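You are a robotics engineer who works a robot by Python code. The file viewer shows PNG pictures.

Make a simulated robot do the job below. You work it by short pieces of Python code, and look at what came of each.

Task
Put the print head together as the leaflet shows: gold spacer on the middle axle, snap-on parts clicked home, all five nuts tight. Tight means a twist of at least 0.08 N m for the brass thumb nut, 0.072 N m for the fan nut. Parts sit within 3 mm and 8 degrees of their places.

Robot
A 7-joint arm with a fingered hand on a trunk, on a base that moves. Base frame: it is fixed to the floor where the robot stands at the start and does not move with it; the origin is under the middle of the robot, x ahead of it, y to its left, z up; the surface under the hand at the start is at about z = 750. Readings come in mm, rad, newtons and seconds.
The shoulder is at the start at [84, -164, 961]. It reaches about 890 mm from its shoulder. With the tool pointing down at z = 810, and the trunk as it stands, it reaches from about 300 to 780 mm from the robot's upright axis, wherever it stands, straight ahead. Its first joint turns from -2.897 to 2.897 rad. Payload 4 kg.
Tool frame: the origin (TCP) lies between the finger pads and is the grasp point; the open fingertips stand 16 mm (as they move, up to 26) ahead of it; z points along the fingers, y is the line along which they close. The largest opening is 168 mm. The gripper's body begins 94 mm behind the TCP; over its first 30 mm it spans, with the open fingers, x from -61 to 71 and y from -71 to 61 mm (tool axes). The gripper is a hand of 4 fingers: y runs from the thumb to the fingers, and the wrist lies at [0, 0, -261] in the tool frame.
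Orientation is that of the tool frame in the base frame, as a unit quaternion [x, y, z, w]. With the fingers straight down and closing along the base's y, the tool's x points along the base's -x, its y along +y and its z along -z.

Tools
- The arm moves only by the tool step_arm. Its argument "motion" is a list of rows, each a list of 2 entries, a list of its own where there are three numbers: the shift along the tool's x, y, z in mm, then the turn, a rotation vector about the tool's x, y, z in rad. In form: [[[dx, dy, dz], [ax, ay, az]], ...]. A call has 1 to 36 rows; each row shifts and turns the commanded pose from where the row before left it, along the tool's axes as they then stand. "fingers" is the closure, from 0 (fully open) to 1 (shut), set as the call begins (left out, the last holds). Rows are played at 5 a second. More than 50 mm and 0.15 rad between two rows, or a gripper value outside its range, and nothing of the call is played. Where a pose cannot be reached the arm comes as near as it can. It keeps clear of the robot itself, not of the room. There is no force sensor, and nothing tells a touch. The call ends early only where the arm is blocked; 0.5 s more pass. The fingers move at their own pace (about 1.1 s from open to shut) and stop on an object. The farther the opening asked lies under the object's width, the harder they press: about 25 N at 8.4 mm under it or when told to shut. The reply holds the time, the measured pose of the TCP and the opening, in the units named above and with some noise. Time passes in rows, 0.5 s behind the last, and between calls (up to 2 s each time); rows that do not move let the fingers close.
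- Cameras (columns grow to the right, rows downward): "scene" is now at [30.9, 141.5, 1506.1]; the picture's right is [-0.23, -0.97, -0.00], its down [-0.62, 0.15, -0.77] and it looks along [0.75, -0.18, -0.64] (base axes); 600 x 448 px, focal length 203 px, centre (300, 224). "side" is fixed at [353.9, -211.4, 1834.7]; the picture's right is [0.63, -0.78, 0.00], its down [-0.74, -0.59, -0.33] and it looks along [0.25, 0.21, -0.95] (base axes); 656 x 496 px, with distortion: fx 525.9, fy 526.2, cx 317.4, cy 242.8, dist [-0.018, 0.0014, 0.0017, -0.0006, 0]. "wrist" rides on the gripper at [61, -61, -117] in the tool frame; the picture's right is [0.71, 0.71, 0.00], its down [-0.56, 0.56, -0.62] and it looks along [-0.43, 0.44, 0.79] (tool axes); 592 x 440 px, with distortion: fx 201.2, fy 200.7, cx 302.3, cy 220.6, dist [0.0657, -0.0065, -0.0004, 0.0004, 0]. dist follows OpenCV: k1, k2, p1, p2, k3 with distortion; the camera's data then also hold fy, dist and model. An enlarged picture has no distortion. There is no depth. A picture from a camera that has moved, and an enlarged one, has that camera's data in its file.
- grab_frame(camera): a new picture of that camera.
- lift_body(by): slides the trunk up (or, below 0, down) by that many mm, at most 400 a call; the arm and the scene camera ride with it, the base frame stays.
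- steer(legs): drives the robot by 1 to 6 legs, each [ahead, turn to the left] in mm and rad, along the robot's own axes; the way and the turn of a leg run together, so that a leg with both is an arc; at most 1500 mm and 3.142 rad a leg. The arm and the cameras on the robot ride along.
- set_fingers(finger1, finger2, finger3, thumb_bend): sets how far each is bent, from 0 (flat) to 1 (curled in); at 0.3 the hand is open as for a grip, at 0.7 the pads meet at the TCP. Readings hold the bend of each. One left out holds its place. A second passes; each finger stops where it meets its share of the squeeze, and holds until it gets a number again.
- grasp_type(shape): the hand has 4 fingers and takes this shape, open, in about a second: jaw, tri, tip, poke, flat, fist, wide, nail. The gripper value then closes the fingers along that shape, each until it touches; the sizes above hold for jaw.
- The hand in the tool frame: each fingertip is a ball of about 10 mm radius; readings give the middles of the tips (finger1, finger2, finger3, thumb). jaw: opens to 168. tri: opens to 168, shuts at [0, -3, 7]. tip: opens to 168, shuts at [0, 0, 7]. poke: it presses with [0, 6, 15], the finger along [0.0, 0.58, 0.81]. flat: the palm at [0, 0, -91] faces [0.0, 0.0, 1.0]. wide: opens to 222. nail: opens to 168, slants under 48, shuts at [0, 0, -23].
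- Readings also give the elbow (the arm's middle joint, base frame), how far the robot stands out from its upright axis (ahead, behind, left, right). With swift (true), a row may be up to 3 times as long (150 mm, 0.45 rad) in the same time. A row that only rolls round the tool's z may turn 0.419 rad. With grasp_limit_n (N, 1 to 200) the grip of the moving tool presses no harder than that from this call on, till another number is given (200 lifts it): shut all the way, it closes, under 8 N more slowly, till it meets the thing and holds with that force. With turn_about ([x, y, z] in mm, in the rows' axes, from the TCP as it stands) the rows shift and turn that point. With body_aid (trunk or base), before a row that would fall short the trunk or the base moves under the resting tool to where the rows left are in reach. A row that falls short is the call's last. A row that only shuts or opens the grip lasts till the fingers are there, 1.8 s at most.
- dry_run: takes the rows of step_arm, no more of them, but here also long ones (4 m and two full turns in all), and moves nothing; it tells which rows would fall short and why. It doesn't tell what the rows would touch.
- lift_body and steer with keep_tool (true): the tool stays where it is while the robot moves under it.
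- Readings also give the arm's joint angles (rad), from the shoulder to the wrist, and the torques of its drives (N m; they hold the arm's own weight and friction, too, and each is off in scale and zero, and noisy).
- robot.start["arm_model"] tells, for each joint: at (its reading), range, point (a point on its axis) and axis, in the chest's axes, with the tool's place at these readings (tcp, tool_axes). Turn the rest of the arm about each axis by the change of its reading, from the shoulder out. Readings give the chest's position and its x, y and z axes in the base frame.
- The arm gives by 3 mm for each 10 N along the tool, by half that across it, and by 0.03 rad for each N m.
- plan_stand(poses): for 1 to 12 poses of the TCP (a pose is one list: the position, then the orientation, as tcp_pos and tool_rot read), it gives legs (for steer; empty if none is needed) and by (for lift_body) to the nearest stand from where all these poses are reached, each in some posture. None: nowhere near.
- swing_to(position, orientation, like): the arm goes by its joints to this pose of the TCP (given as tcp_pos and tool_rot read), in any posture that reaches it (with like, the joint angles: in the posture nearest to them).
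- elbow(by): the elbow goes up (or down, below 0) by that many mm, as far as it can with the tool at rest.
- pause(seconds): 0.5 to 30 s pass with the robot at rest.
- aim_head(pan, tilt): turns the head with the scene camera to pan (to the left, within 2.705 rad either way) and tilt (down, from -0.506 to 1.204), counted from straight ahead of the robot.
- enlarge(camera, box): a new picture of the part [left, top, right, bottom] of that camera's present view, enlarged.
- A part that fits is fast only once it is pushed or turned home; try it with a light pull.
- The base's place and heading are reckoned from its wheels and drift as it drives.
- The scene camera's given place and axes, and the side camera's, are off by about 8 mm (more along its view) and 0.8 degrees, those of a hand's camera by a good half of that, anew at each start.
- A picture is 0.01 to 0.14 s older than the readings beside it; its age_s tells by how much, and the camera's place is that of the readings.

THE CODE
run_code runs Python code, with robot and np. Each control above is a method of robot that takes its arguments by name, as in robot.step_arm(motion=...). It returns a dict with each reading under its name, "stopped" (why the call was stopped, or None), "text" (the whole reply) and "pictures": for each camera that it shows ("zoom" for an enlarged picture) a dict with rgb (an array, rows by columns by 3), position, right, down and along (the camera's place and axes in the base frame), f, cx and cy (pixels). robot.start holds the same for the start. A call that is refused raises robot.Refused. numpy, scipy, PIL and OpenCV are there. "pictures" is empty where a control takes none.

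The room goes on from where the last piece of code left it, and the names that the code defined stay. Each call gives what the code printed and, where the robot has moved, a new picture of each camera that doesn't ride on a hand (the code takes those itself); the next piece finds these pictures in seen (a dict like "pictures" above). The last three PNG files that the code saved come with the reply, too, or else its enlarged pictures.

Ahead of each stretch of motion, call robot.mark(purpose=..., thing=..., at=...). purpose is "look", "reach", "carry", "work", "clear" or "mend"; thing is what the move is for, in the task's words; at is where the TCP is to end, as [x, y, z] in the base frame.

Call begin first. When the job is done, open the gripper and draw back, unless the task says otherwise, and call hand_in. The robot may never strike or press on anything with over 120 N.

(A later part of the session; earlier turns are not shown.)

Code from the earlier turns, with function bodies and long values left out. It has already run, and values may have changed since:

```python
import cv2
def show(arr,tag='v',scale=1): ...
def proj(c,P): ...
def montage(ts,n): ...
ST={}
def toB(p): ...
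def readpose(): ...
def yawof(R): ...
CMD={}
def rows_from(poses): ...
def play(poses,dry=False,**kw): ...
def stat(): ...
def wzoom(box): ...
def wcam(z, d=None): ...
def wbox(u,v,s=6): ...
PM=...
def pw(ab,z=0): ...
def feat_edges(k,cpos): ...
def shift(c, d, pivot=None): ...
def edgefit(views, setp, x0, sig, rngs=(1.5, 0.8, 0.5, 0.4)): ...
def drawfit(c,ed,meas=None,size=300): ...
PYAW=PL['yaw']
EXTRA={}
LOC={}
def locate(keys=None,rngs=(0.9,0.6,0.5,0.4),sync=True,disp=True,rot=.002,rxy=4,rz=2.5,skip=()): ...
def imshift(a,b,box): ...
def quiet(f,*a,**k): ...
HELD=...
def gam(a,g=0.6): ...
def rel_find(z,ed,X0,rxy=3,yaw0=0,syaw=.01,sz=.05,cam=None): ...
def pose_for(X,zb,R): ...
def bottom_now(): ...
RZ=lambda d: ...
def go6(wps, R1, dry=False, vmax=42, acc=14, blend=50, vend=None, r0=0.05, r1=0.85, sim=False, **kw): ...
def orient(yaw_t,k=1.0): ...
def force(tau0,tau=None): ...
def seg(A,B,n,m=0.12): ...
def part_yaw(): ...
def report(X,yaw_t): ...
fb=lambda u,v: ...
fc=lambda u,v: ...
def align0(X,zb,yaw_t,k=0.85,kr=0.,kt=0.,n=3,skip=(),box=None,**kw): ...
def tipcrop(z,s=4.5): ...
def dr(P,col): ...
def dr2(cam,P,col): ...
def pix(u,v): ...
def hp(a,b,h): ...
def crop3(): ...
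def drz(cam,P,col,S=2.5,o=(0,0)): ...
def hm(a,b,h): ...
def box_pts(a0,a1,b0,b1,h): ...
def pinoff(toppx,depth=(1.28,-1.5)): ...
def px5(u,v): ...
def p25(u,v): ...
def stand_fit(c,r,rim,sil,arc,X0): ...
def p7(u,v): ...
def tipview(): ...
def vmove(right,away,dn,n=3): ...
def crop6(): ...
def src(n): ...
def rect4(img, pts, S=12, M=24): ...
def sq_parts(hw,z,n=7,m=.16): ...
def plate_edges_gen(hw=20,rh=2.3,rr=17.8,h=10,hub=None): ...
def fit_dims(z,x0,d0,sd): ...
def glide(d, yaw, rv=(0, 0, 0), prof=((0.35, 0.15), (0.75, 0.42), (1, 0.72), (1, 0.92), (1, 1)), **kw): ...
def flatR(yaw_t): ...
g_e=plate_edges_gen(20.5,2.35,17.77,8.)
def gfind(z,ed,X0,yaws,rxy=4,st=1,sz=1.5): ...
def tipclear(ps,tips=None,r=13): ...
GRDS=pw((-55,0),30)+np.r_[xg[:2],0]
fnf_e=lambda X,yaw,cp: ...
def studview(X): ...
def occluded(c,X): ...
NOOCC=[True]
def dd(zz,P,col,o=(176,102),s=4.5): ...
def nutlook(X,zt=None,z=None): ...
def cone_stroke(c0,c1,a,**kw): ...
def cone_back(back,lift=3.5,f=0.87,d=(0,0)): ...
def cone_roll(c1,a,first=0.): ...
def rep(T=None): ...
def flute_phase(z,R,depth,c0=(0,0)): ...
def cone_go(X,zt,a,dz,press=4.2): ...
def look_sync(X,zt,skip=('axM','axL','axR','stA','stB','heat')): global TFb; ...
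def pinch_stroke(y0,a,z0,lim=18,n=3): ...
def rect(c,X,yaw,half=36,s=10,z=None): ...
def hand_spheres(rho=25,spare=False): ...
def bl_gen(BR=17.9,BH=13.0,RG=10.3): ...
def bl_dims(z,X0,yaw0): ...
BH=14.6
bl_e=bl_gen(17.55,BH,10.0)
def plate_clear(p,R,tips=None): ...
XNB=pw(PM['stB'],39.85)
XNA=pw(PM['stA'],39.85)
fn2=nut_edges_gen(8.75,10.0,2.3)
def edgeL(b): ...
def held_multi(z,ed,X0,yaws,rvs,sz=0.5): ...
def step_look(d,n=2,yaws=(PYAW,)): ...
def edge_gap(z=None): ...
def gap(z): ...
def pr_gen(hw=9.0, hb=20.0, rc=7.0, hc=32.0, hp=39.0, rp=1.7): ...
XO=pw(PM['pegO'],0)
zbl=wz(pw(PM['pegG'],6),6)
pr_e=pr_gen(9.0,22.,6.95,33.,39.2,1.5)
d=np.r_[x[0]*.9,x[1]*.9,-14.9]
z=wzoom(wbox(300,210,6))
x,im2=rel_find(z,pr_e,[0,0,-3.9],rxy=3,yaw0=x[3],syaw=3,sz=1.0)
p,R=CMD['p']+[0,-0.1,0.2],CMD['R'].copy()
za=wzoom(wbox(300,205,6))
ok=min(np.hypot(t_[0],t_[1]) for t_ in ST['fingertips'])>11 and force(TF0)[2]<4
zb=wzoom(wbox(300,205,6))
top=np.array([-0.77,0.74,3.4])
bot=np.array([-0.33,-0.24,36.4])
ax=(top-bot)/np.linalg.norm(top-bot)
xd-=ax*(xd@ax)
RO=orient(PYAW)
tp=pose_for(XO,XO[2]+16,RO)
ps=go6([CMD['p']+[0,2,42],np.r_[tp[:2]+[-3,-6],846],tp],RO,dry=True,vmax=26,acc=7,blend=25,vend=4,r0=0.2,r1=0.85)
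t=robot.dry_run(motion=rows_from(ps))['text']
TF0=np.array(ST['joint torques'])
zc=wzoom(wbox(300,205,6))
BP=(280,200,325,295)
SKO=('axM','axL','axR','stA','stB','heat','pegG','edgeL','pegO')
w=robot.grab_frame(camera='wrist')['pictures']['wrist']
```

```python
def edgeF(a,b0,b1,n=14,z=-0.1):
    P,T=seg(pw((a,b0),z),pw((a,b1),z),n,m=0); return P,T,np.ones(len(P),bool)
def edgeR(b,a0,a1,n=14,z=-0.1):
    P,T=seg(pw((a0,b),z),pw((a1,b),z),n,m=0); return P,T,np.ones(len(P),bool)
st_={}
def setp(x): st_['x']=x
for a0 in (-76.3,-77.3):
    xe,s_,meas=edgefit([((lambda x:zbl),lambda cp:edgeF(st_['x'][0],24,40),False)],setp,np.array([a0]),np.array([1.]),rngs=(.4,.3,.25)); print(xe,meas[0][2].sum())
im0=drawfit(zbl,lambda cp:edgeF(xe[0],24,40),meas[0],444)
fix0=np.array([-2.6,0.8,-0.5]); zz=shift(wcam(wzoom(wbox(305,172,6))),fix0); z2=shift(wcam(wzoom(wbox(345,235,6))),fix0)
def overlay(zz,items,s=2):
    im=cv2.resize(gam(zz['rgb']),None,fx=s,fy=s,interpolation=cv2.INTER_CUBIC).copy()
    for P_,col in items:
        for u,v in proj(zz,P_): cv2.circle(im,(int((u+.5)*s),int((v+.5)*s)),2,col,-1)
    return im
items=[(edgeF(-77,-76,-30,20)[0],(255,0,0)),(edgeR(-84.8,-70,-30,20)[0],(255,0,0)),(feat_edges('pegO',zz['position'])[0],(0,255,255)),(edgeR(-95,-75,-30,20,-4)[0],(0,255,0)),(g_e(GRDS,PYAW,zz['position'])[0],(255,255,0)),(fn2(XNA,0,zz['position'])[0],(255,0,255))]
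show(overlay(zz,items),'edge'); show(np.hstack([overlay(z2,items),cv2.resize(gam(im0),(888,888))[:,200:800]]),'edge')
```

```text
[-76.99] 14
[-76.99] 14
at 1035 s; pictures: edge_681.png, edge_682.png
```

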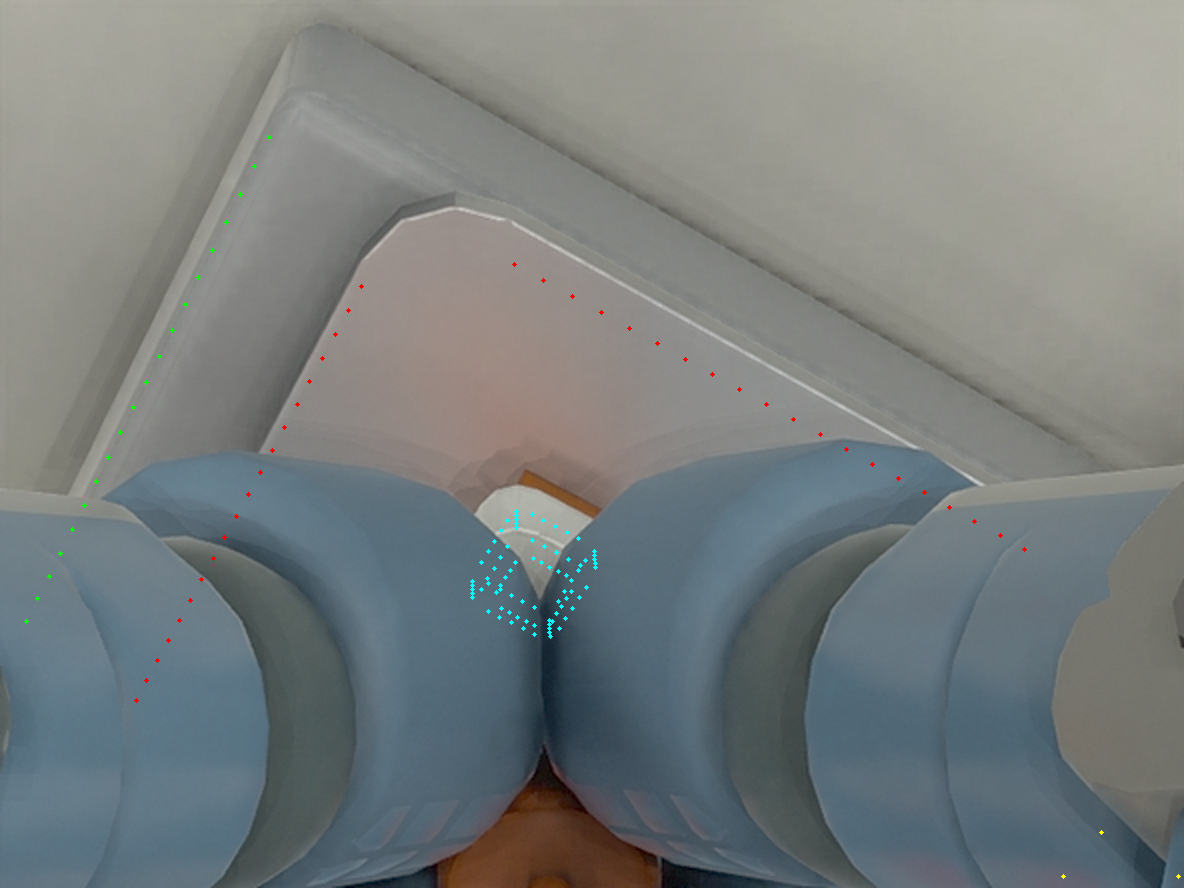

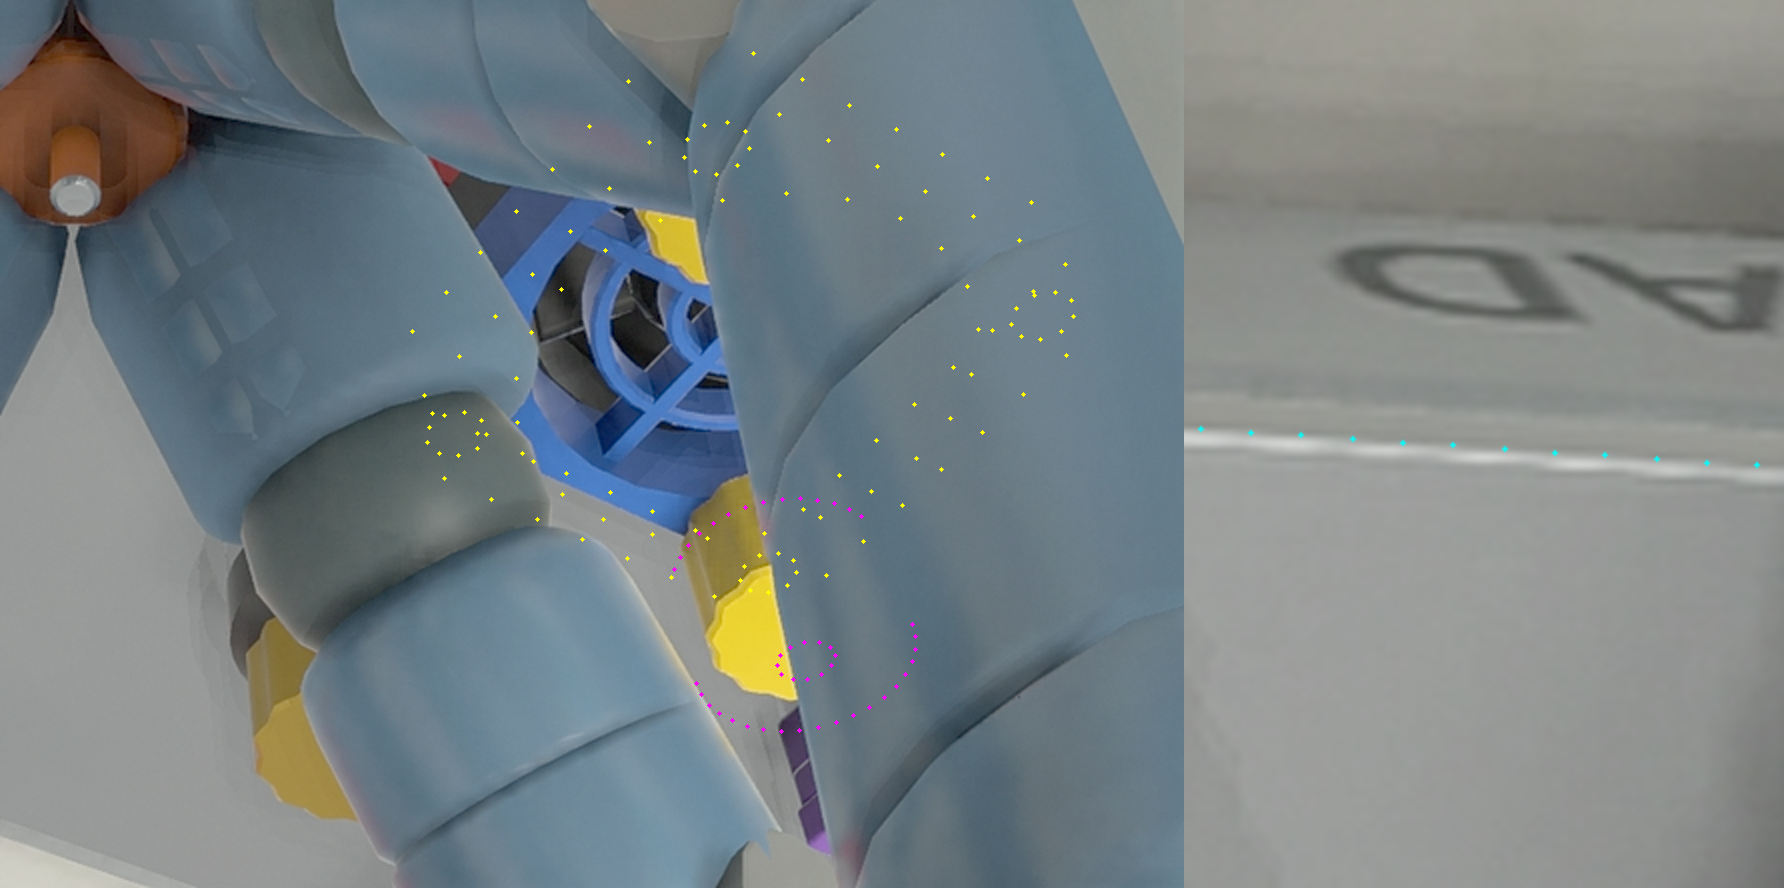

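```python
EXTRA['edgeF']=(pw((-77,-64),0),lambda cp:edgeF(-77.0,-76,-53,16))
EXTRA['edgeR']=(pw((-62,-84.8),0),lambda cp:edgeR(-84.8,-68,-55,12))
def gback(cp):
    P,T=seg(GRDS+RZ(PYAW)@np.array([20.5,-10,-.2]),GRDS+RZ(PYAW)@np.array([20.5,4,-.2]),10,m=0); return P,T,np.ones(len(P),bool)
def ynA_part(cp):
    P,T,M=fn2(XNA,0,cp); d=(P-XNA)@RZ(PYAW); return P,T,M&(d[:,1]<-2.5)&(np.hypot(d[:,0],d[:,1])>5)
EXTRA['ynAp']=(XNA,ynA_part)
KO=['edgeF','edgeR','ynAp']; NOOCC[0]=True; LOC['bias']=np.array([0.3,0.1,-0.5])
locate(keys=KO,sync=False,disp=True,rxy=1.5,rz=1.5,rot=0.0015); report(XO,PYAW)
def pegview():
    zz=shift(wcam(wzoom(wbox(305,172,6))),LOC['x']); a=LOC['R']@HELD['axis']; B=bottom_now(); yw=part_yaw()
    sq=np.array([[-9,t,0] for t in np.arange(-6.5,7,1.5)]+[[t,-9,0] for t in np.arange(-6.5,7,1.5)])@RZ(yw).T+B+[0,0,.3]
    pg=np.array([pw((-57-3.5,-63+t),0) for t in np.arange(-3.5,3.6,1)])
    return overlay(zz,[(edgeF(-77,-76,-30,20)[0],(255,0,0)),(edgeR(-84.8,-70,-30,20)[0],(255,0,0)),(pg,(0,255,255)),(sq,(0,255,0))],s=4)[300:1250,650:1650]
show(pegview(),'edge')
```

```text
sight [602.91 266.27 826.11] yaw 60.97 tilt [1.21 1.19] | -cmd [ 0.16 -0.07 -0.06] -0.27 | -read [-1.7   1.12 -1.41] 
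   fix [-0.39  1.    1.14  0.02  0.   -0.21] sd [0.27 0.35 0.35] {'edgeF': 16, 'edgeR': 12, 'ynAp': 8} rms 0.38
off [-0.02 -0.03 15.93] yaw -0.27 lean [ 0.3 -0.1] rms 0.38 F [0. 0. 0. 0.] in hand [-0.77  0.74  3.4 ]
at 1035 s; pictures: loc_683.png, edge_684.png
```

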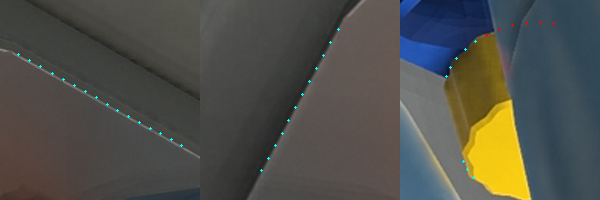

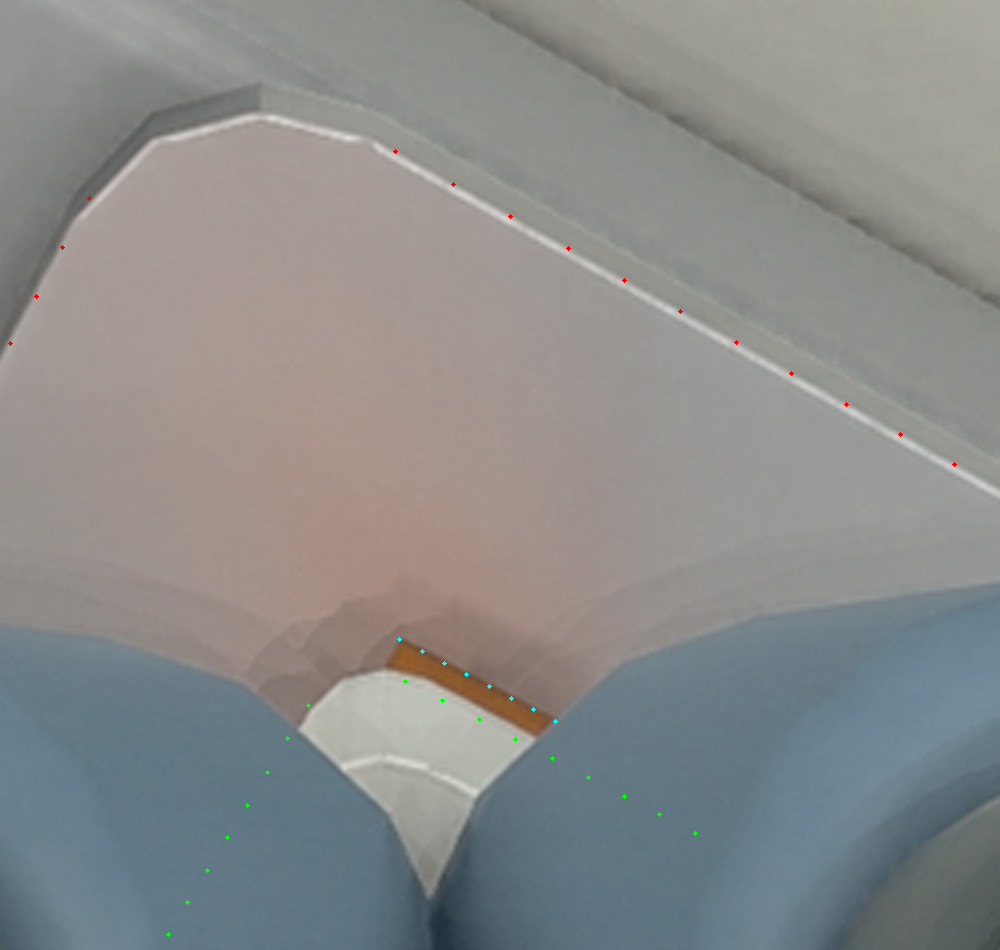

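```python
HELD['top']=HELD['top']+LOC['R'].T@(RZ(PYAW)@np.array([-0.25,0.1,0]))
def nudge2(zb,k=0.85,n=3):
    e=bottom_now()-np.r_[XO[:2],XO[2]+zb]; CMD['p']=LOC['p'].copy(); p=CMD['p'].copy(); R=CMD['R']
    a=np.minimum(1,np.arange(1,n+1)/max(1,n-1)); b=np.sin(np.arange(1,n+1)/n*np.pi/2)
    play([(p-np.r_[e[:2]*k*aa,e[2]*bb],R) for aa,bb in zip(a,b)]); return look2()
def look2():
    quiet(locate,keys=KO,sync=False,disp=False,rxy=2,rz=1.5,rot=0.0015); report(XO,PYAW); z=wzoom(wbox(300,205,6))
    print('  read',readpose()[0],'sight-read',LOC['p']-readpose()[0],'pin shift',imshift(zc,z,(290,262,318,292))[0],'corner shift',imshift(zc,z,(278,50,308,84))[0]); return z
z=nudge2(6.2,n=4); e=bottom_now()-XO; im1=pegview()
if np.hypot(*e[:2])>1.0: z=nudge2(5.8,n=2); e=bottom_now()-XO
if np.hypot(*e[:2])<1.1: z=nudge2(2.6,k=0.6)
show(np.hstack([im1[:,100:900],pegview()[:,100:900]]),'edge')
```

```text
off [0.07 0.42 6.07] yaw 0.13 lean [0.1 0. ] rms 0.38 F [ 0.41 -0.22  0.05 -0.04] in hand [-0.5   0.77  3.4 ]
  read [604.91 265.65 817.02] sight-read [-1.79  0.95 -0.78] pin shift [ 1.22 -0.57] corner shift [-2.58  1.03]
off [0.17 0.73 3.61] yaw 0.32 lean [ 0.2 -0. ] rms 0.53 F [ 0.28 -0.67  2.4  -0.05] in hand [-0.5   0.77  3.4 ]
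  read [604.61 265.95 815.22] sight-read [-1.36  0.93 -1.44] pin shift [2.11 0.51] corner shift [-2.67  1.84]
at 1037 s; pictures: scene, side, loc_685.png, loc_686.png, edge_687.png
```

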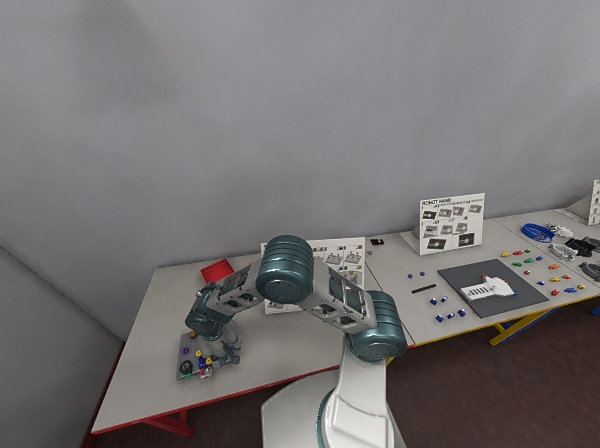

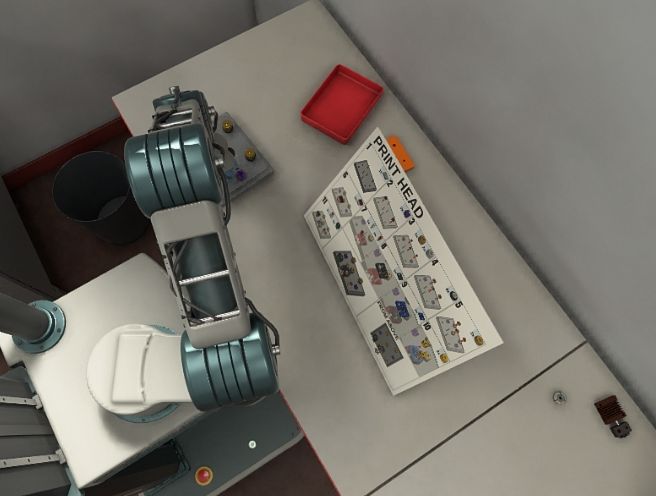

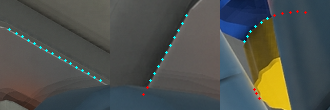

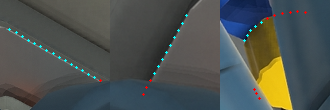

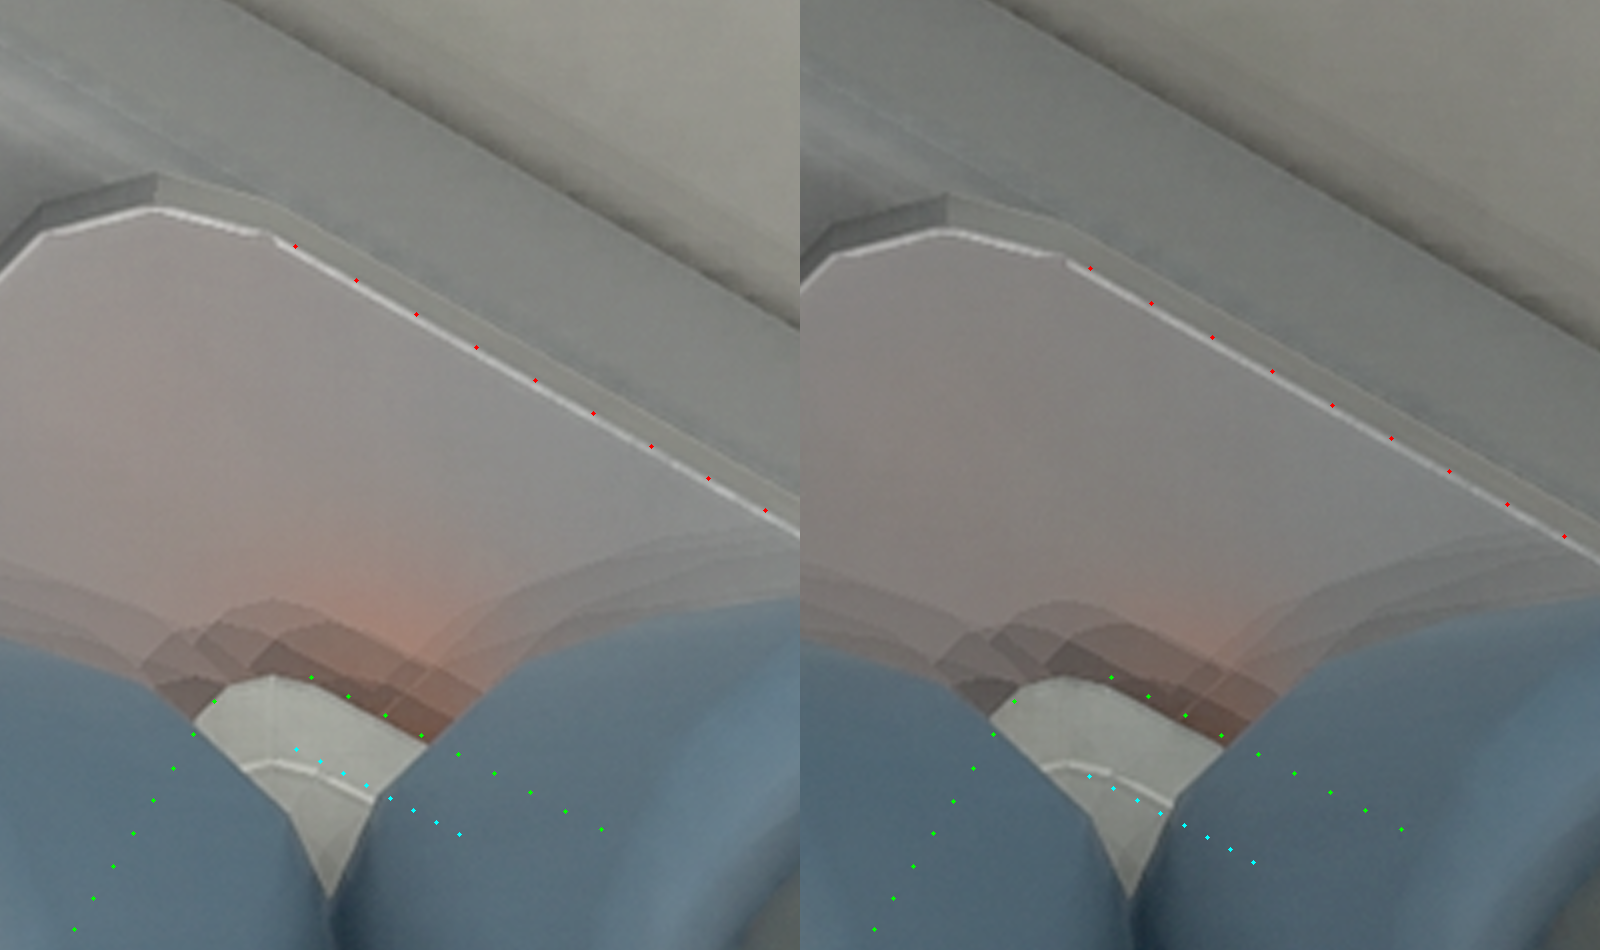

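```python
zs=[shift(wcam(wzoom(wbox(u,v,5))),LOC['x']) for u,v in ((350,240),(262,235),(400,185))]
cp=zs[0]['position']
items=[(g_e(GRDS,PYAW,cp)[0],(255,255,0)),(fn2(XNA,0,cp)[0],(255,0,255)),(fn2(XNB,0,cp)[0],(255,0,255)),(bl_e(pw(PM['pegG'],BH),PYAW,cp)[0],(255,0,0))]+[(EXTRA[k][1](cp)[0],(0,255,0)) for k in ('nutM','nutR','nutL','clipR','heat')]+[(edgeR(-84.8,-40,55,30)[0],(255,0,0)),(edgeF(57,-80,80,40)[0],(255,0,0))]
for q in zs: show(overlay(q,items),'look')
```

```text
at 1037 s; pictures: look_688.png, look_689.png, look_690.png
```

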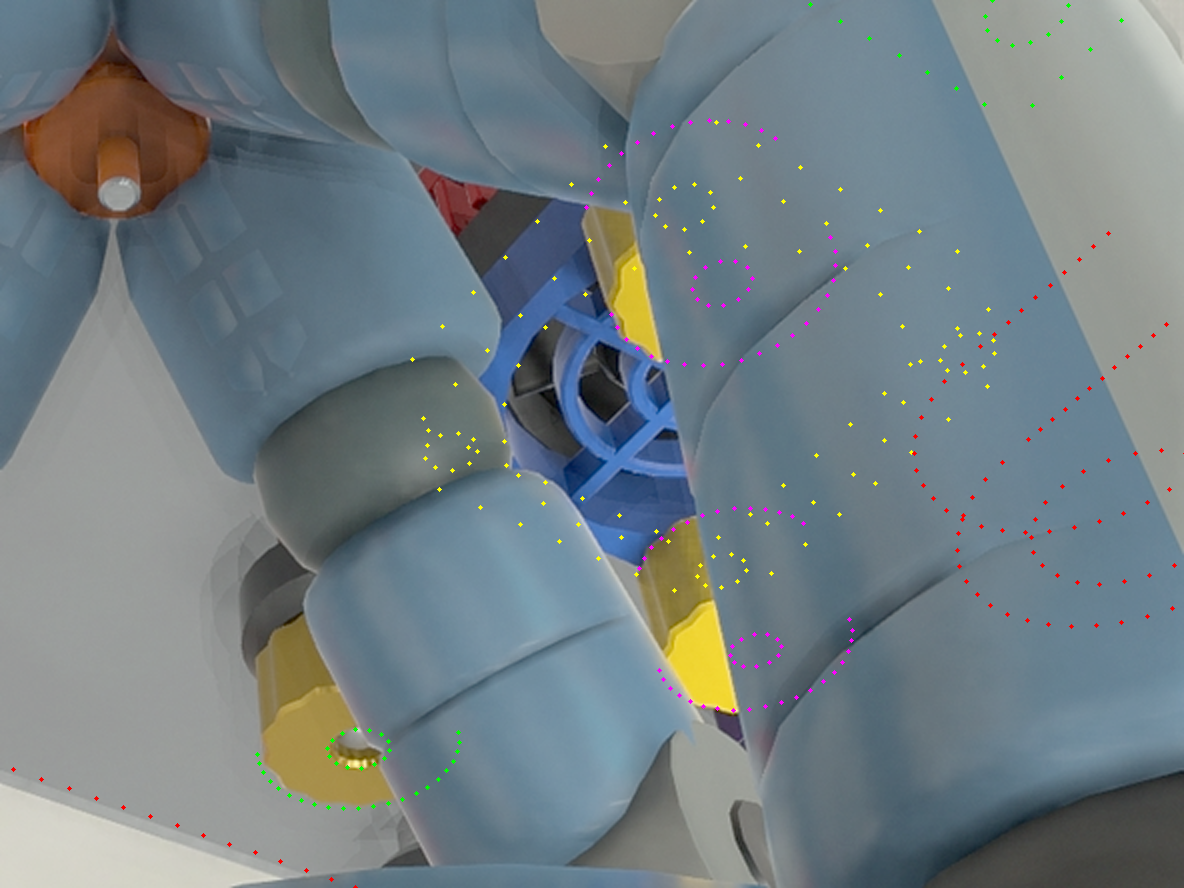

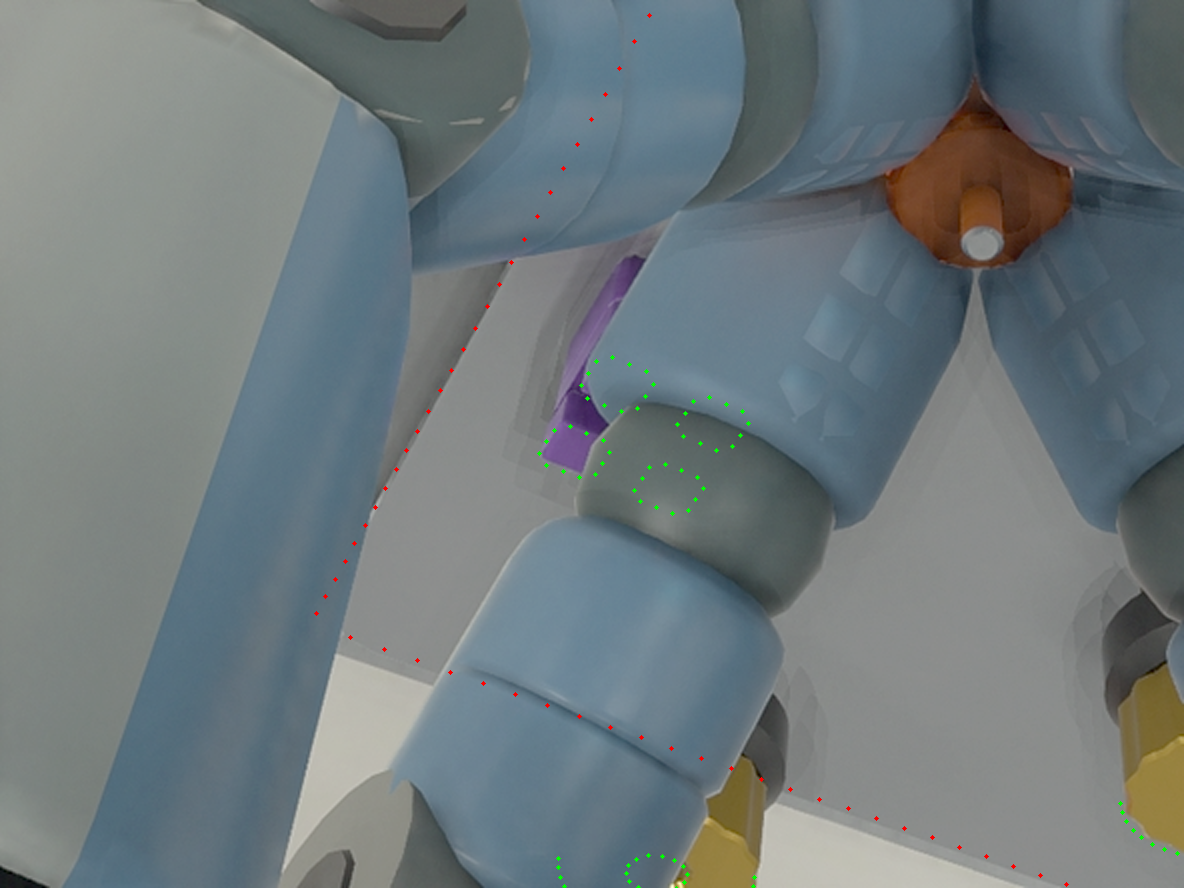

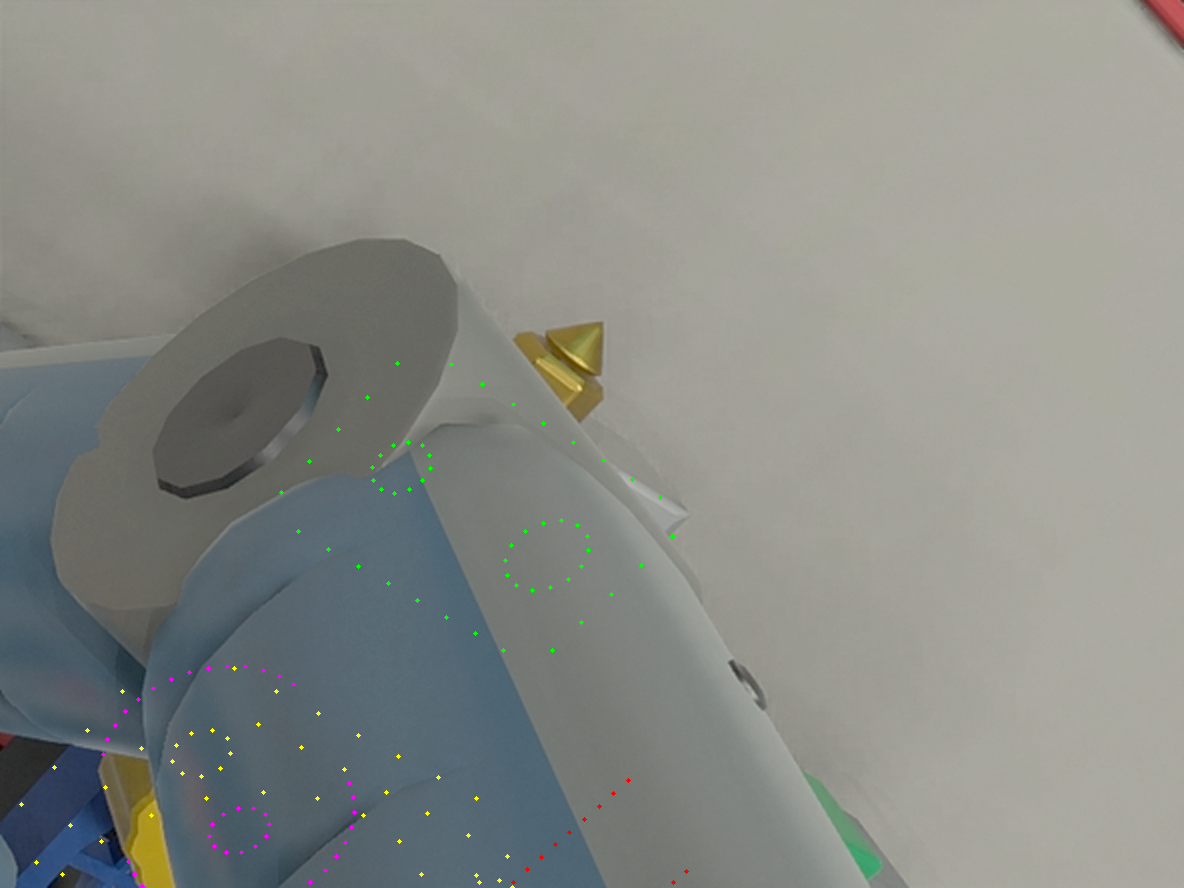

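```python
def nutMp(cp):
    P,T,M=EXTRA['nutM'][1](cp); d=(P-pw((0,0),30.9))@RZ(PYAW); return P,T,M&(d[:,1]<0.3*d[:,0]-1.5)
EXTRA['nutMp']=(pw((0,0),30.9),nutMp); EXTRA['edgeR2']=(pw((0,-84.8),0),lambda cp:edgeR(-84.8,-14,18,12)); KO=['edgeF','edgeR','edgeR2','ynAp','nutMp']
def step2(d,n=2):
    p,R=CMD['p'].copy(),CMD['R'].copy(); d=np.array(d,float)
    play([(p+np.r_[d[:2]*min(1,(i+1)/max(1,n-1)),d[2]*(i+1)/n],R) for i in range(n)]); return look2()
look2(); z=step2([0.1,-0.95,-0.3]); show(pegview()[:,100:900],'edge')
```

```text
off [0.22 0.71 3.55] yaw 0.09 lean [ 0.1 -0.5] rms 0.6 F [ 0.28 -0.67  2.4  -0.05] in hand [-0.5   0.77  3.4 ]
  read [604.61 265.95 815.22] sight-read [-1.32  0.59 -1.5 ] pin shift [2.11 0.5 ] corner shift [-2.67  1.84]
off [ 0.33 -0.12  3.52] yaw 0.16 lean [ 0.2 -0.6] rms 0.61 F [ 0.2   0.4   2.68 -0.03] in hand [-0.5   0.77  3.4 ]
  read [604.31 266.06 814.32] sight-read [-0.88 -0.35 -0.63] pin shift [-0.05  0.65] corner shift [1.17 1.85]
at 1038 s; pictures: scene, side, loc_691.png, loc_692.png, edge_693.png
```

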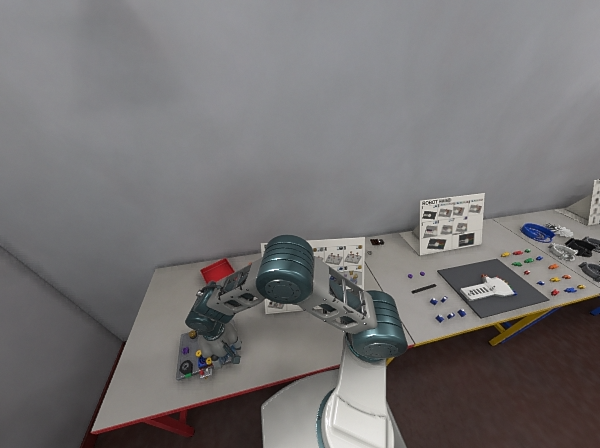

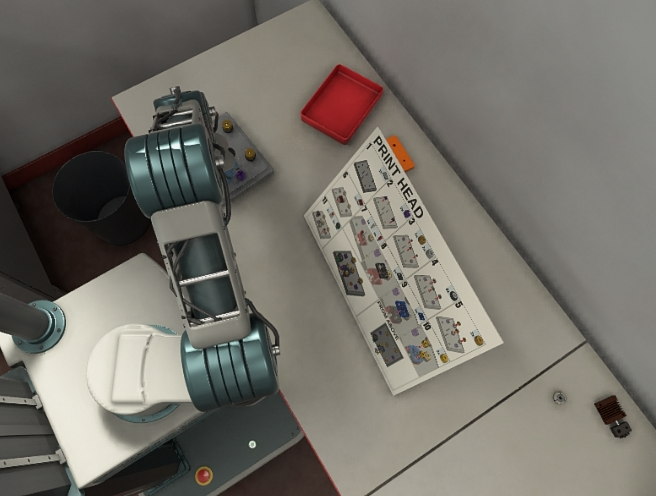

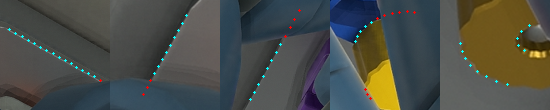

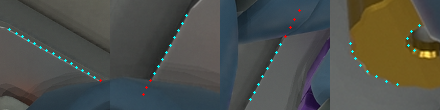

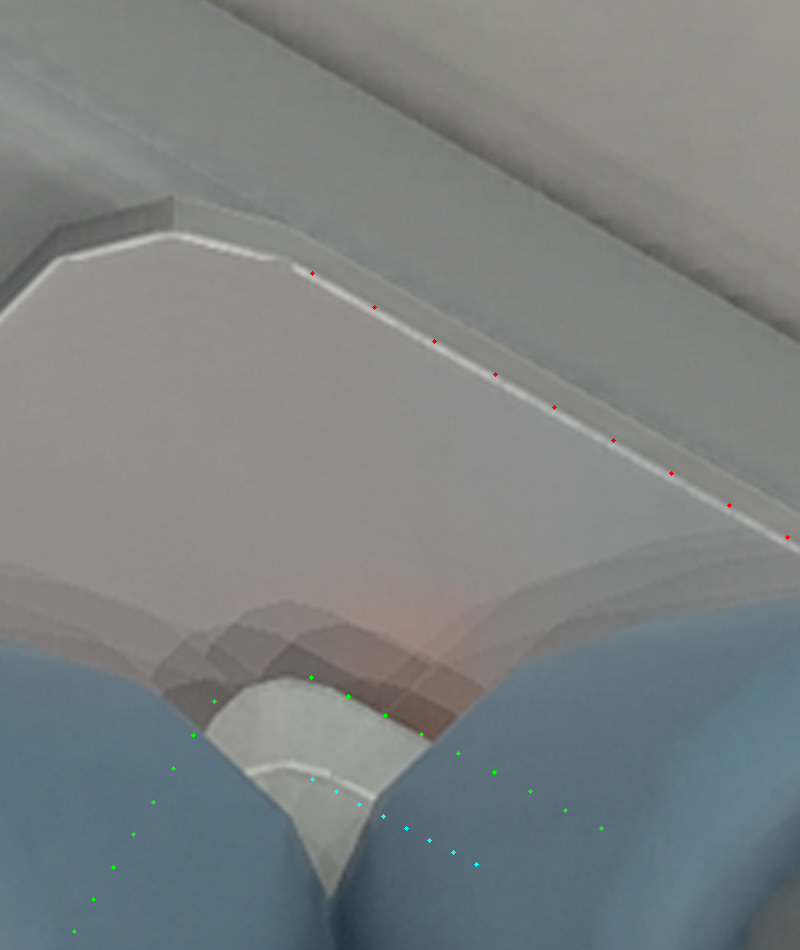

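```python
def twist_look(deg,d=(0,0,0)):
    p,R=CMD['p'].copy(),CMD['R'].copy(); c=p+R@(HELD['top']-HELD['axis']*HELD['h']); d=np.array(d,float); ps=[]
    for s in (.5,1):
        Q=RZ(deg*s); ps.append((c+Q@(p-c)+d*s,Q@R))
    play(ps); return look2()
z=twist_look(3.0,(-0.25,0.35,0)); show(pegview()[:,100:900],'edge')
```

```text
off [-0.03 -0.03  3.82] yaw 2.88 lean [ 0.1 -0.2] rms 0.71 F [ 0.38  0.41  0.79 -0.01] in hand [-0.5   0.77  3.4 ]
  read [604.11 266.05 814.32] sight-read [-1.06 -0.08 -0.33] pin shift [ 0.13 -0.16] corner shift [0.82 2.85]
at 1038 s; pictures: scene, side, loc_694.png, edge_695.png
```

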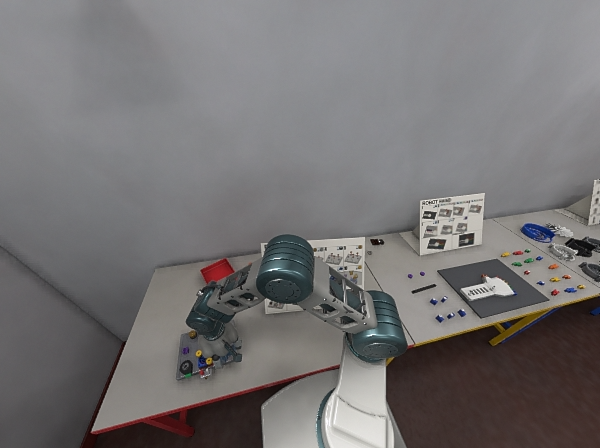

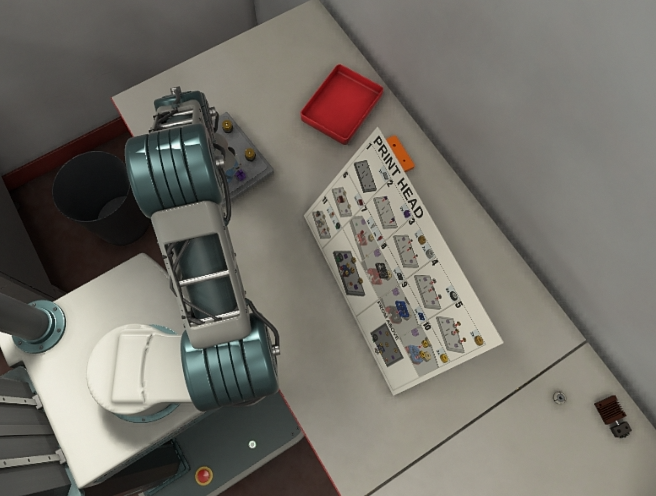

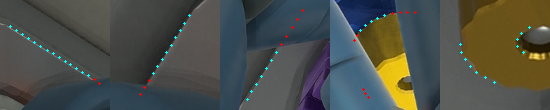

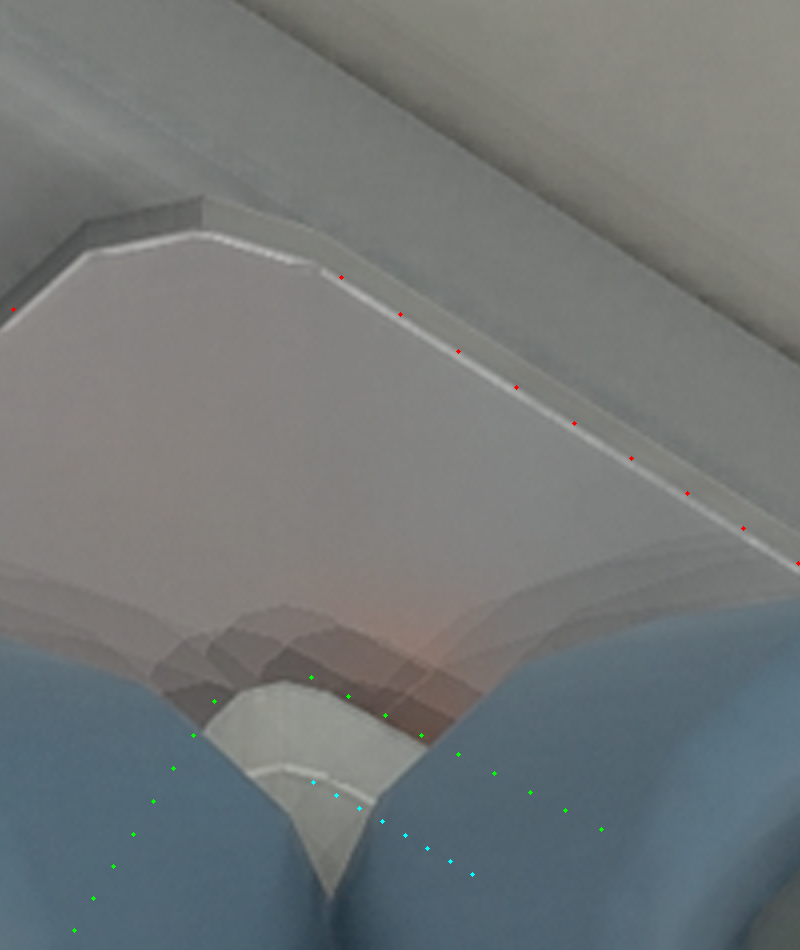

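```python
z=step2([0,0,-1.6]); show(pegview()[:,100:900],'edge')
```

```text
off [0.24 0.2  3.24] yaw 2.87 lean [ 0.  -0.3] rms 0.69 F [ 0.25 -0.15  3.76 -0.01] in hand [-0.5   0.77  3.4 ]
  read [604.31 266.26 813.82] sight-read [-1.05 -0.08 -0.41] pin shift [0.16 1.78] corner shift [-0.95  2.15]
at 1039 s; pictures: scene, side, loc_696.png, edge_697.png
```

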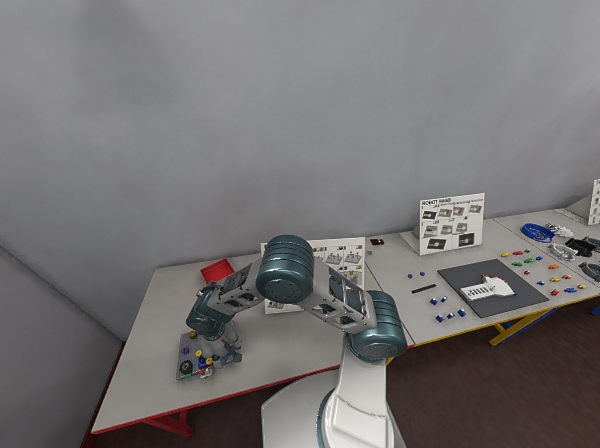

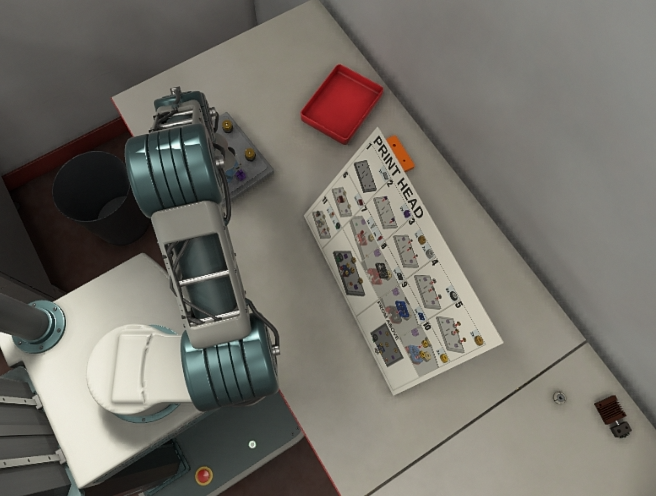

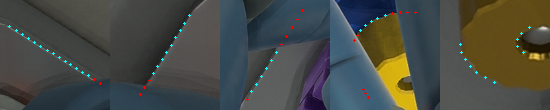

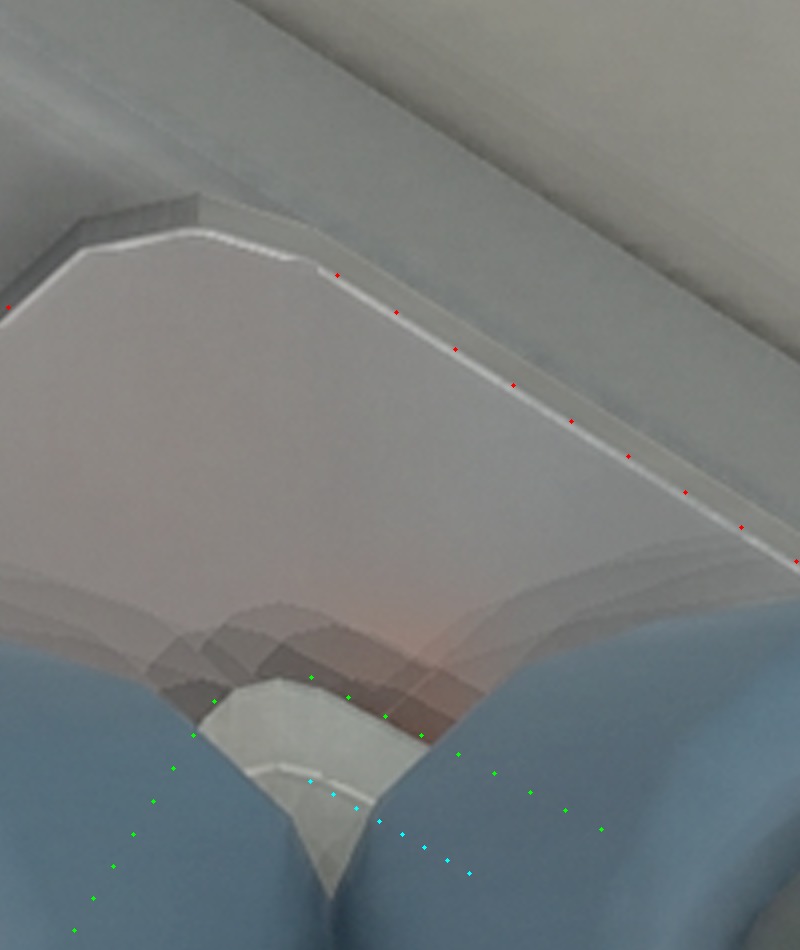

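```python
p,R=CMD['p'].copy(),CMD['R'].copy(); c=p+R@(HELD['top']-HELD['axis']*HELD['h']); e=np.array([np.cos(np.radians(12)),np.sin(np.radians(12)),0]); ps=[]
for s,m,dz in ((.4,0.1,0.8),(.8,0.6,0.9),(1,1.1,0.6),(1,1.2,-0.2)):
    Q=RZ(-3.3*s); ps.append((c+Q@(p-c)+e*m+[0,0,dz],Q@R))
play(ps); z=look2(); show(pegview()[:,100:900],'edge')
```

```text
off [1.03 0.17 2.19] yaw -0.17 lean [ 0.1 -0.8] rms 0.52 F [-0.31 -0.22  4.9  -0.  ] in hand [-0.5   0.77  3.4 ]
  read [606.01 266.16 814.32] sight-read [-1.97 -0.3  -1.97] pin shift [-0.27  2.81] corner shift [-0.04  0.05]
at 1041 s; pictures: scene, side, loc_698.png, edge_699.png
```

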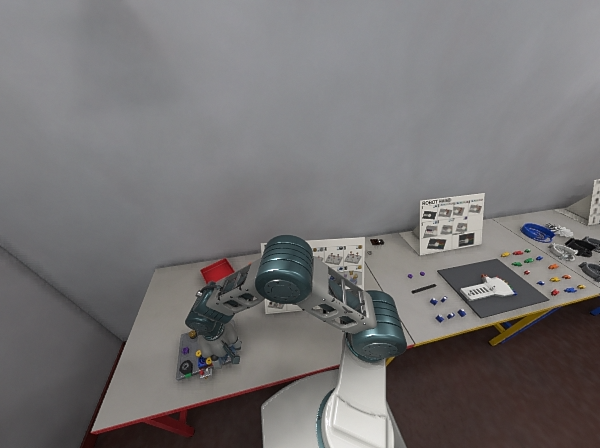

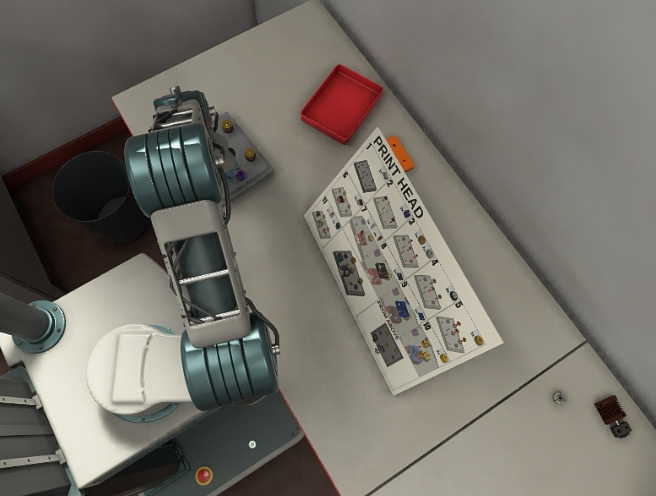

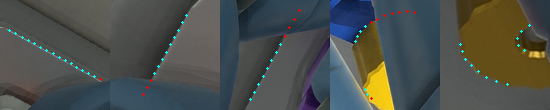

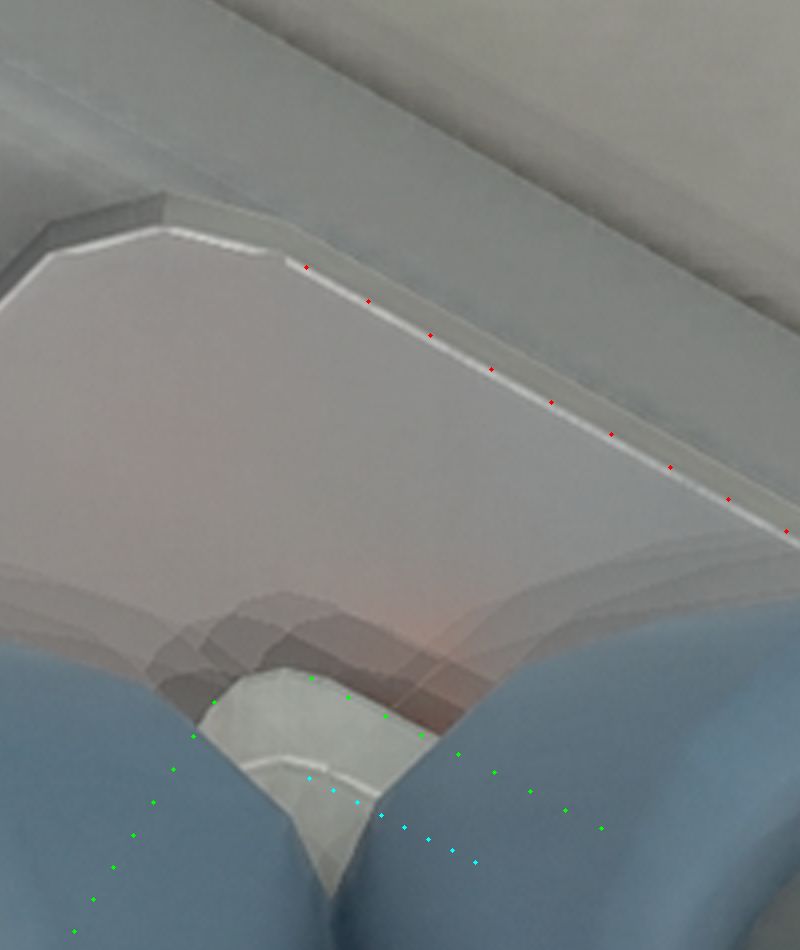

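```python
robot.mark(purpose='work',thing='probe',at=list(toB(XO+[0,0,36])))
z=step2([-0.7,-0.1,-2.2],n=3); show(pegview()[:,100:900],'edge'); print(ST['fingertips'])
```

```text
off [1.48 0.04 1.57] yaw -0.06 lean [0.7 0.1] rms 0.59 F [-0.48 -0.71  7.57 -0.02] in hand [-0.5   0.77  3.4 ]
  read [605.81 265.56 811.72] sight-read [-0.9   0.71  0.03] pin shift [0.04 3.41] corner shift [0.83 1.93]
[[12.6, 0.3, 6.7], [-0.4, 14.8, 5.9], [-14.0, -0.3, 5.7], [-0.2, -13.7, 6.5]]
at 1042 s; pictures: scene, side, loc_700.png, edge_701.png
```

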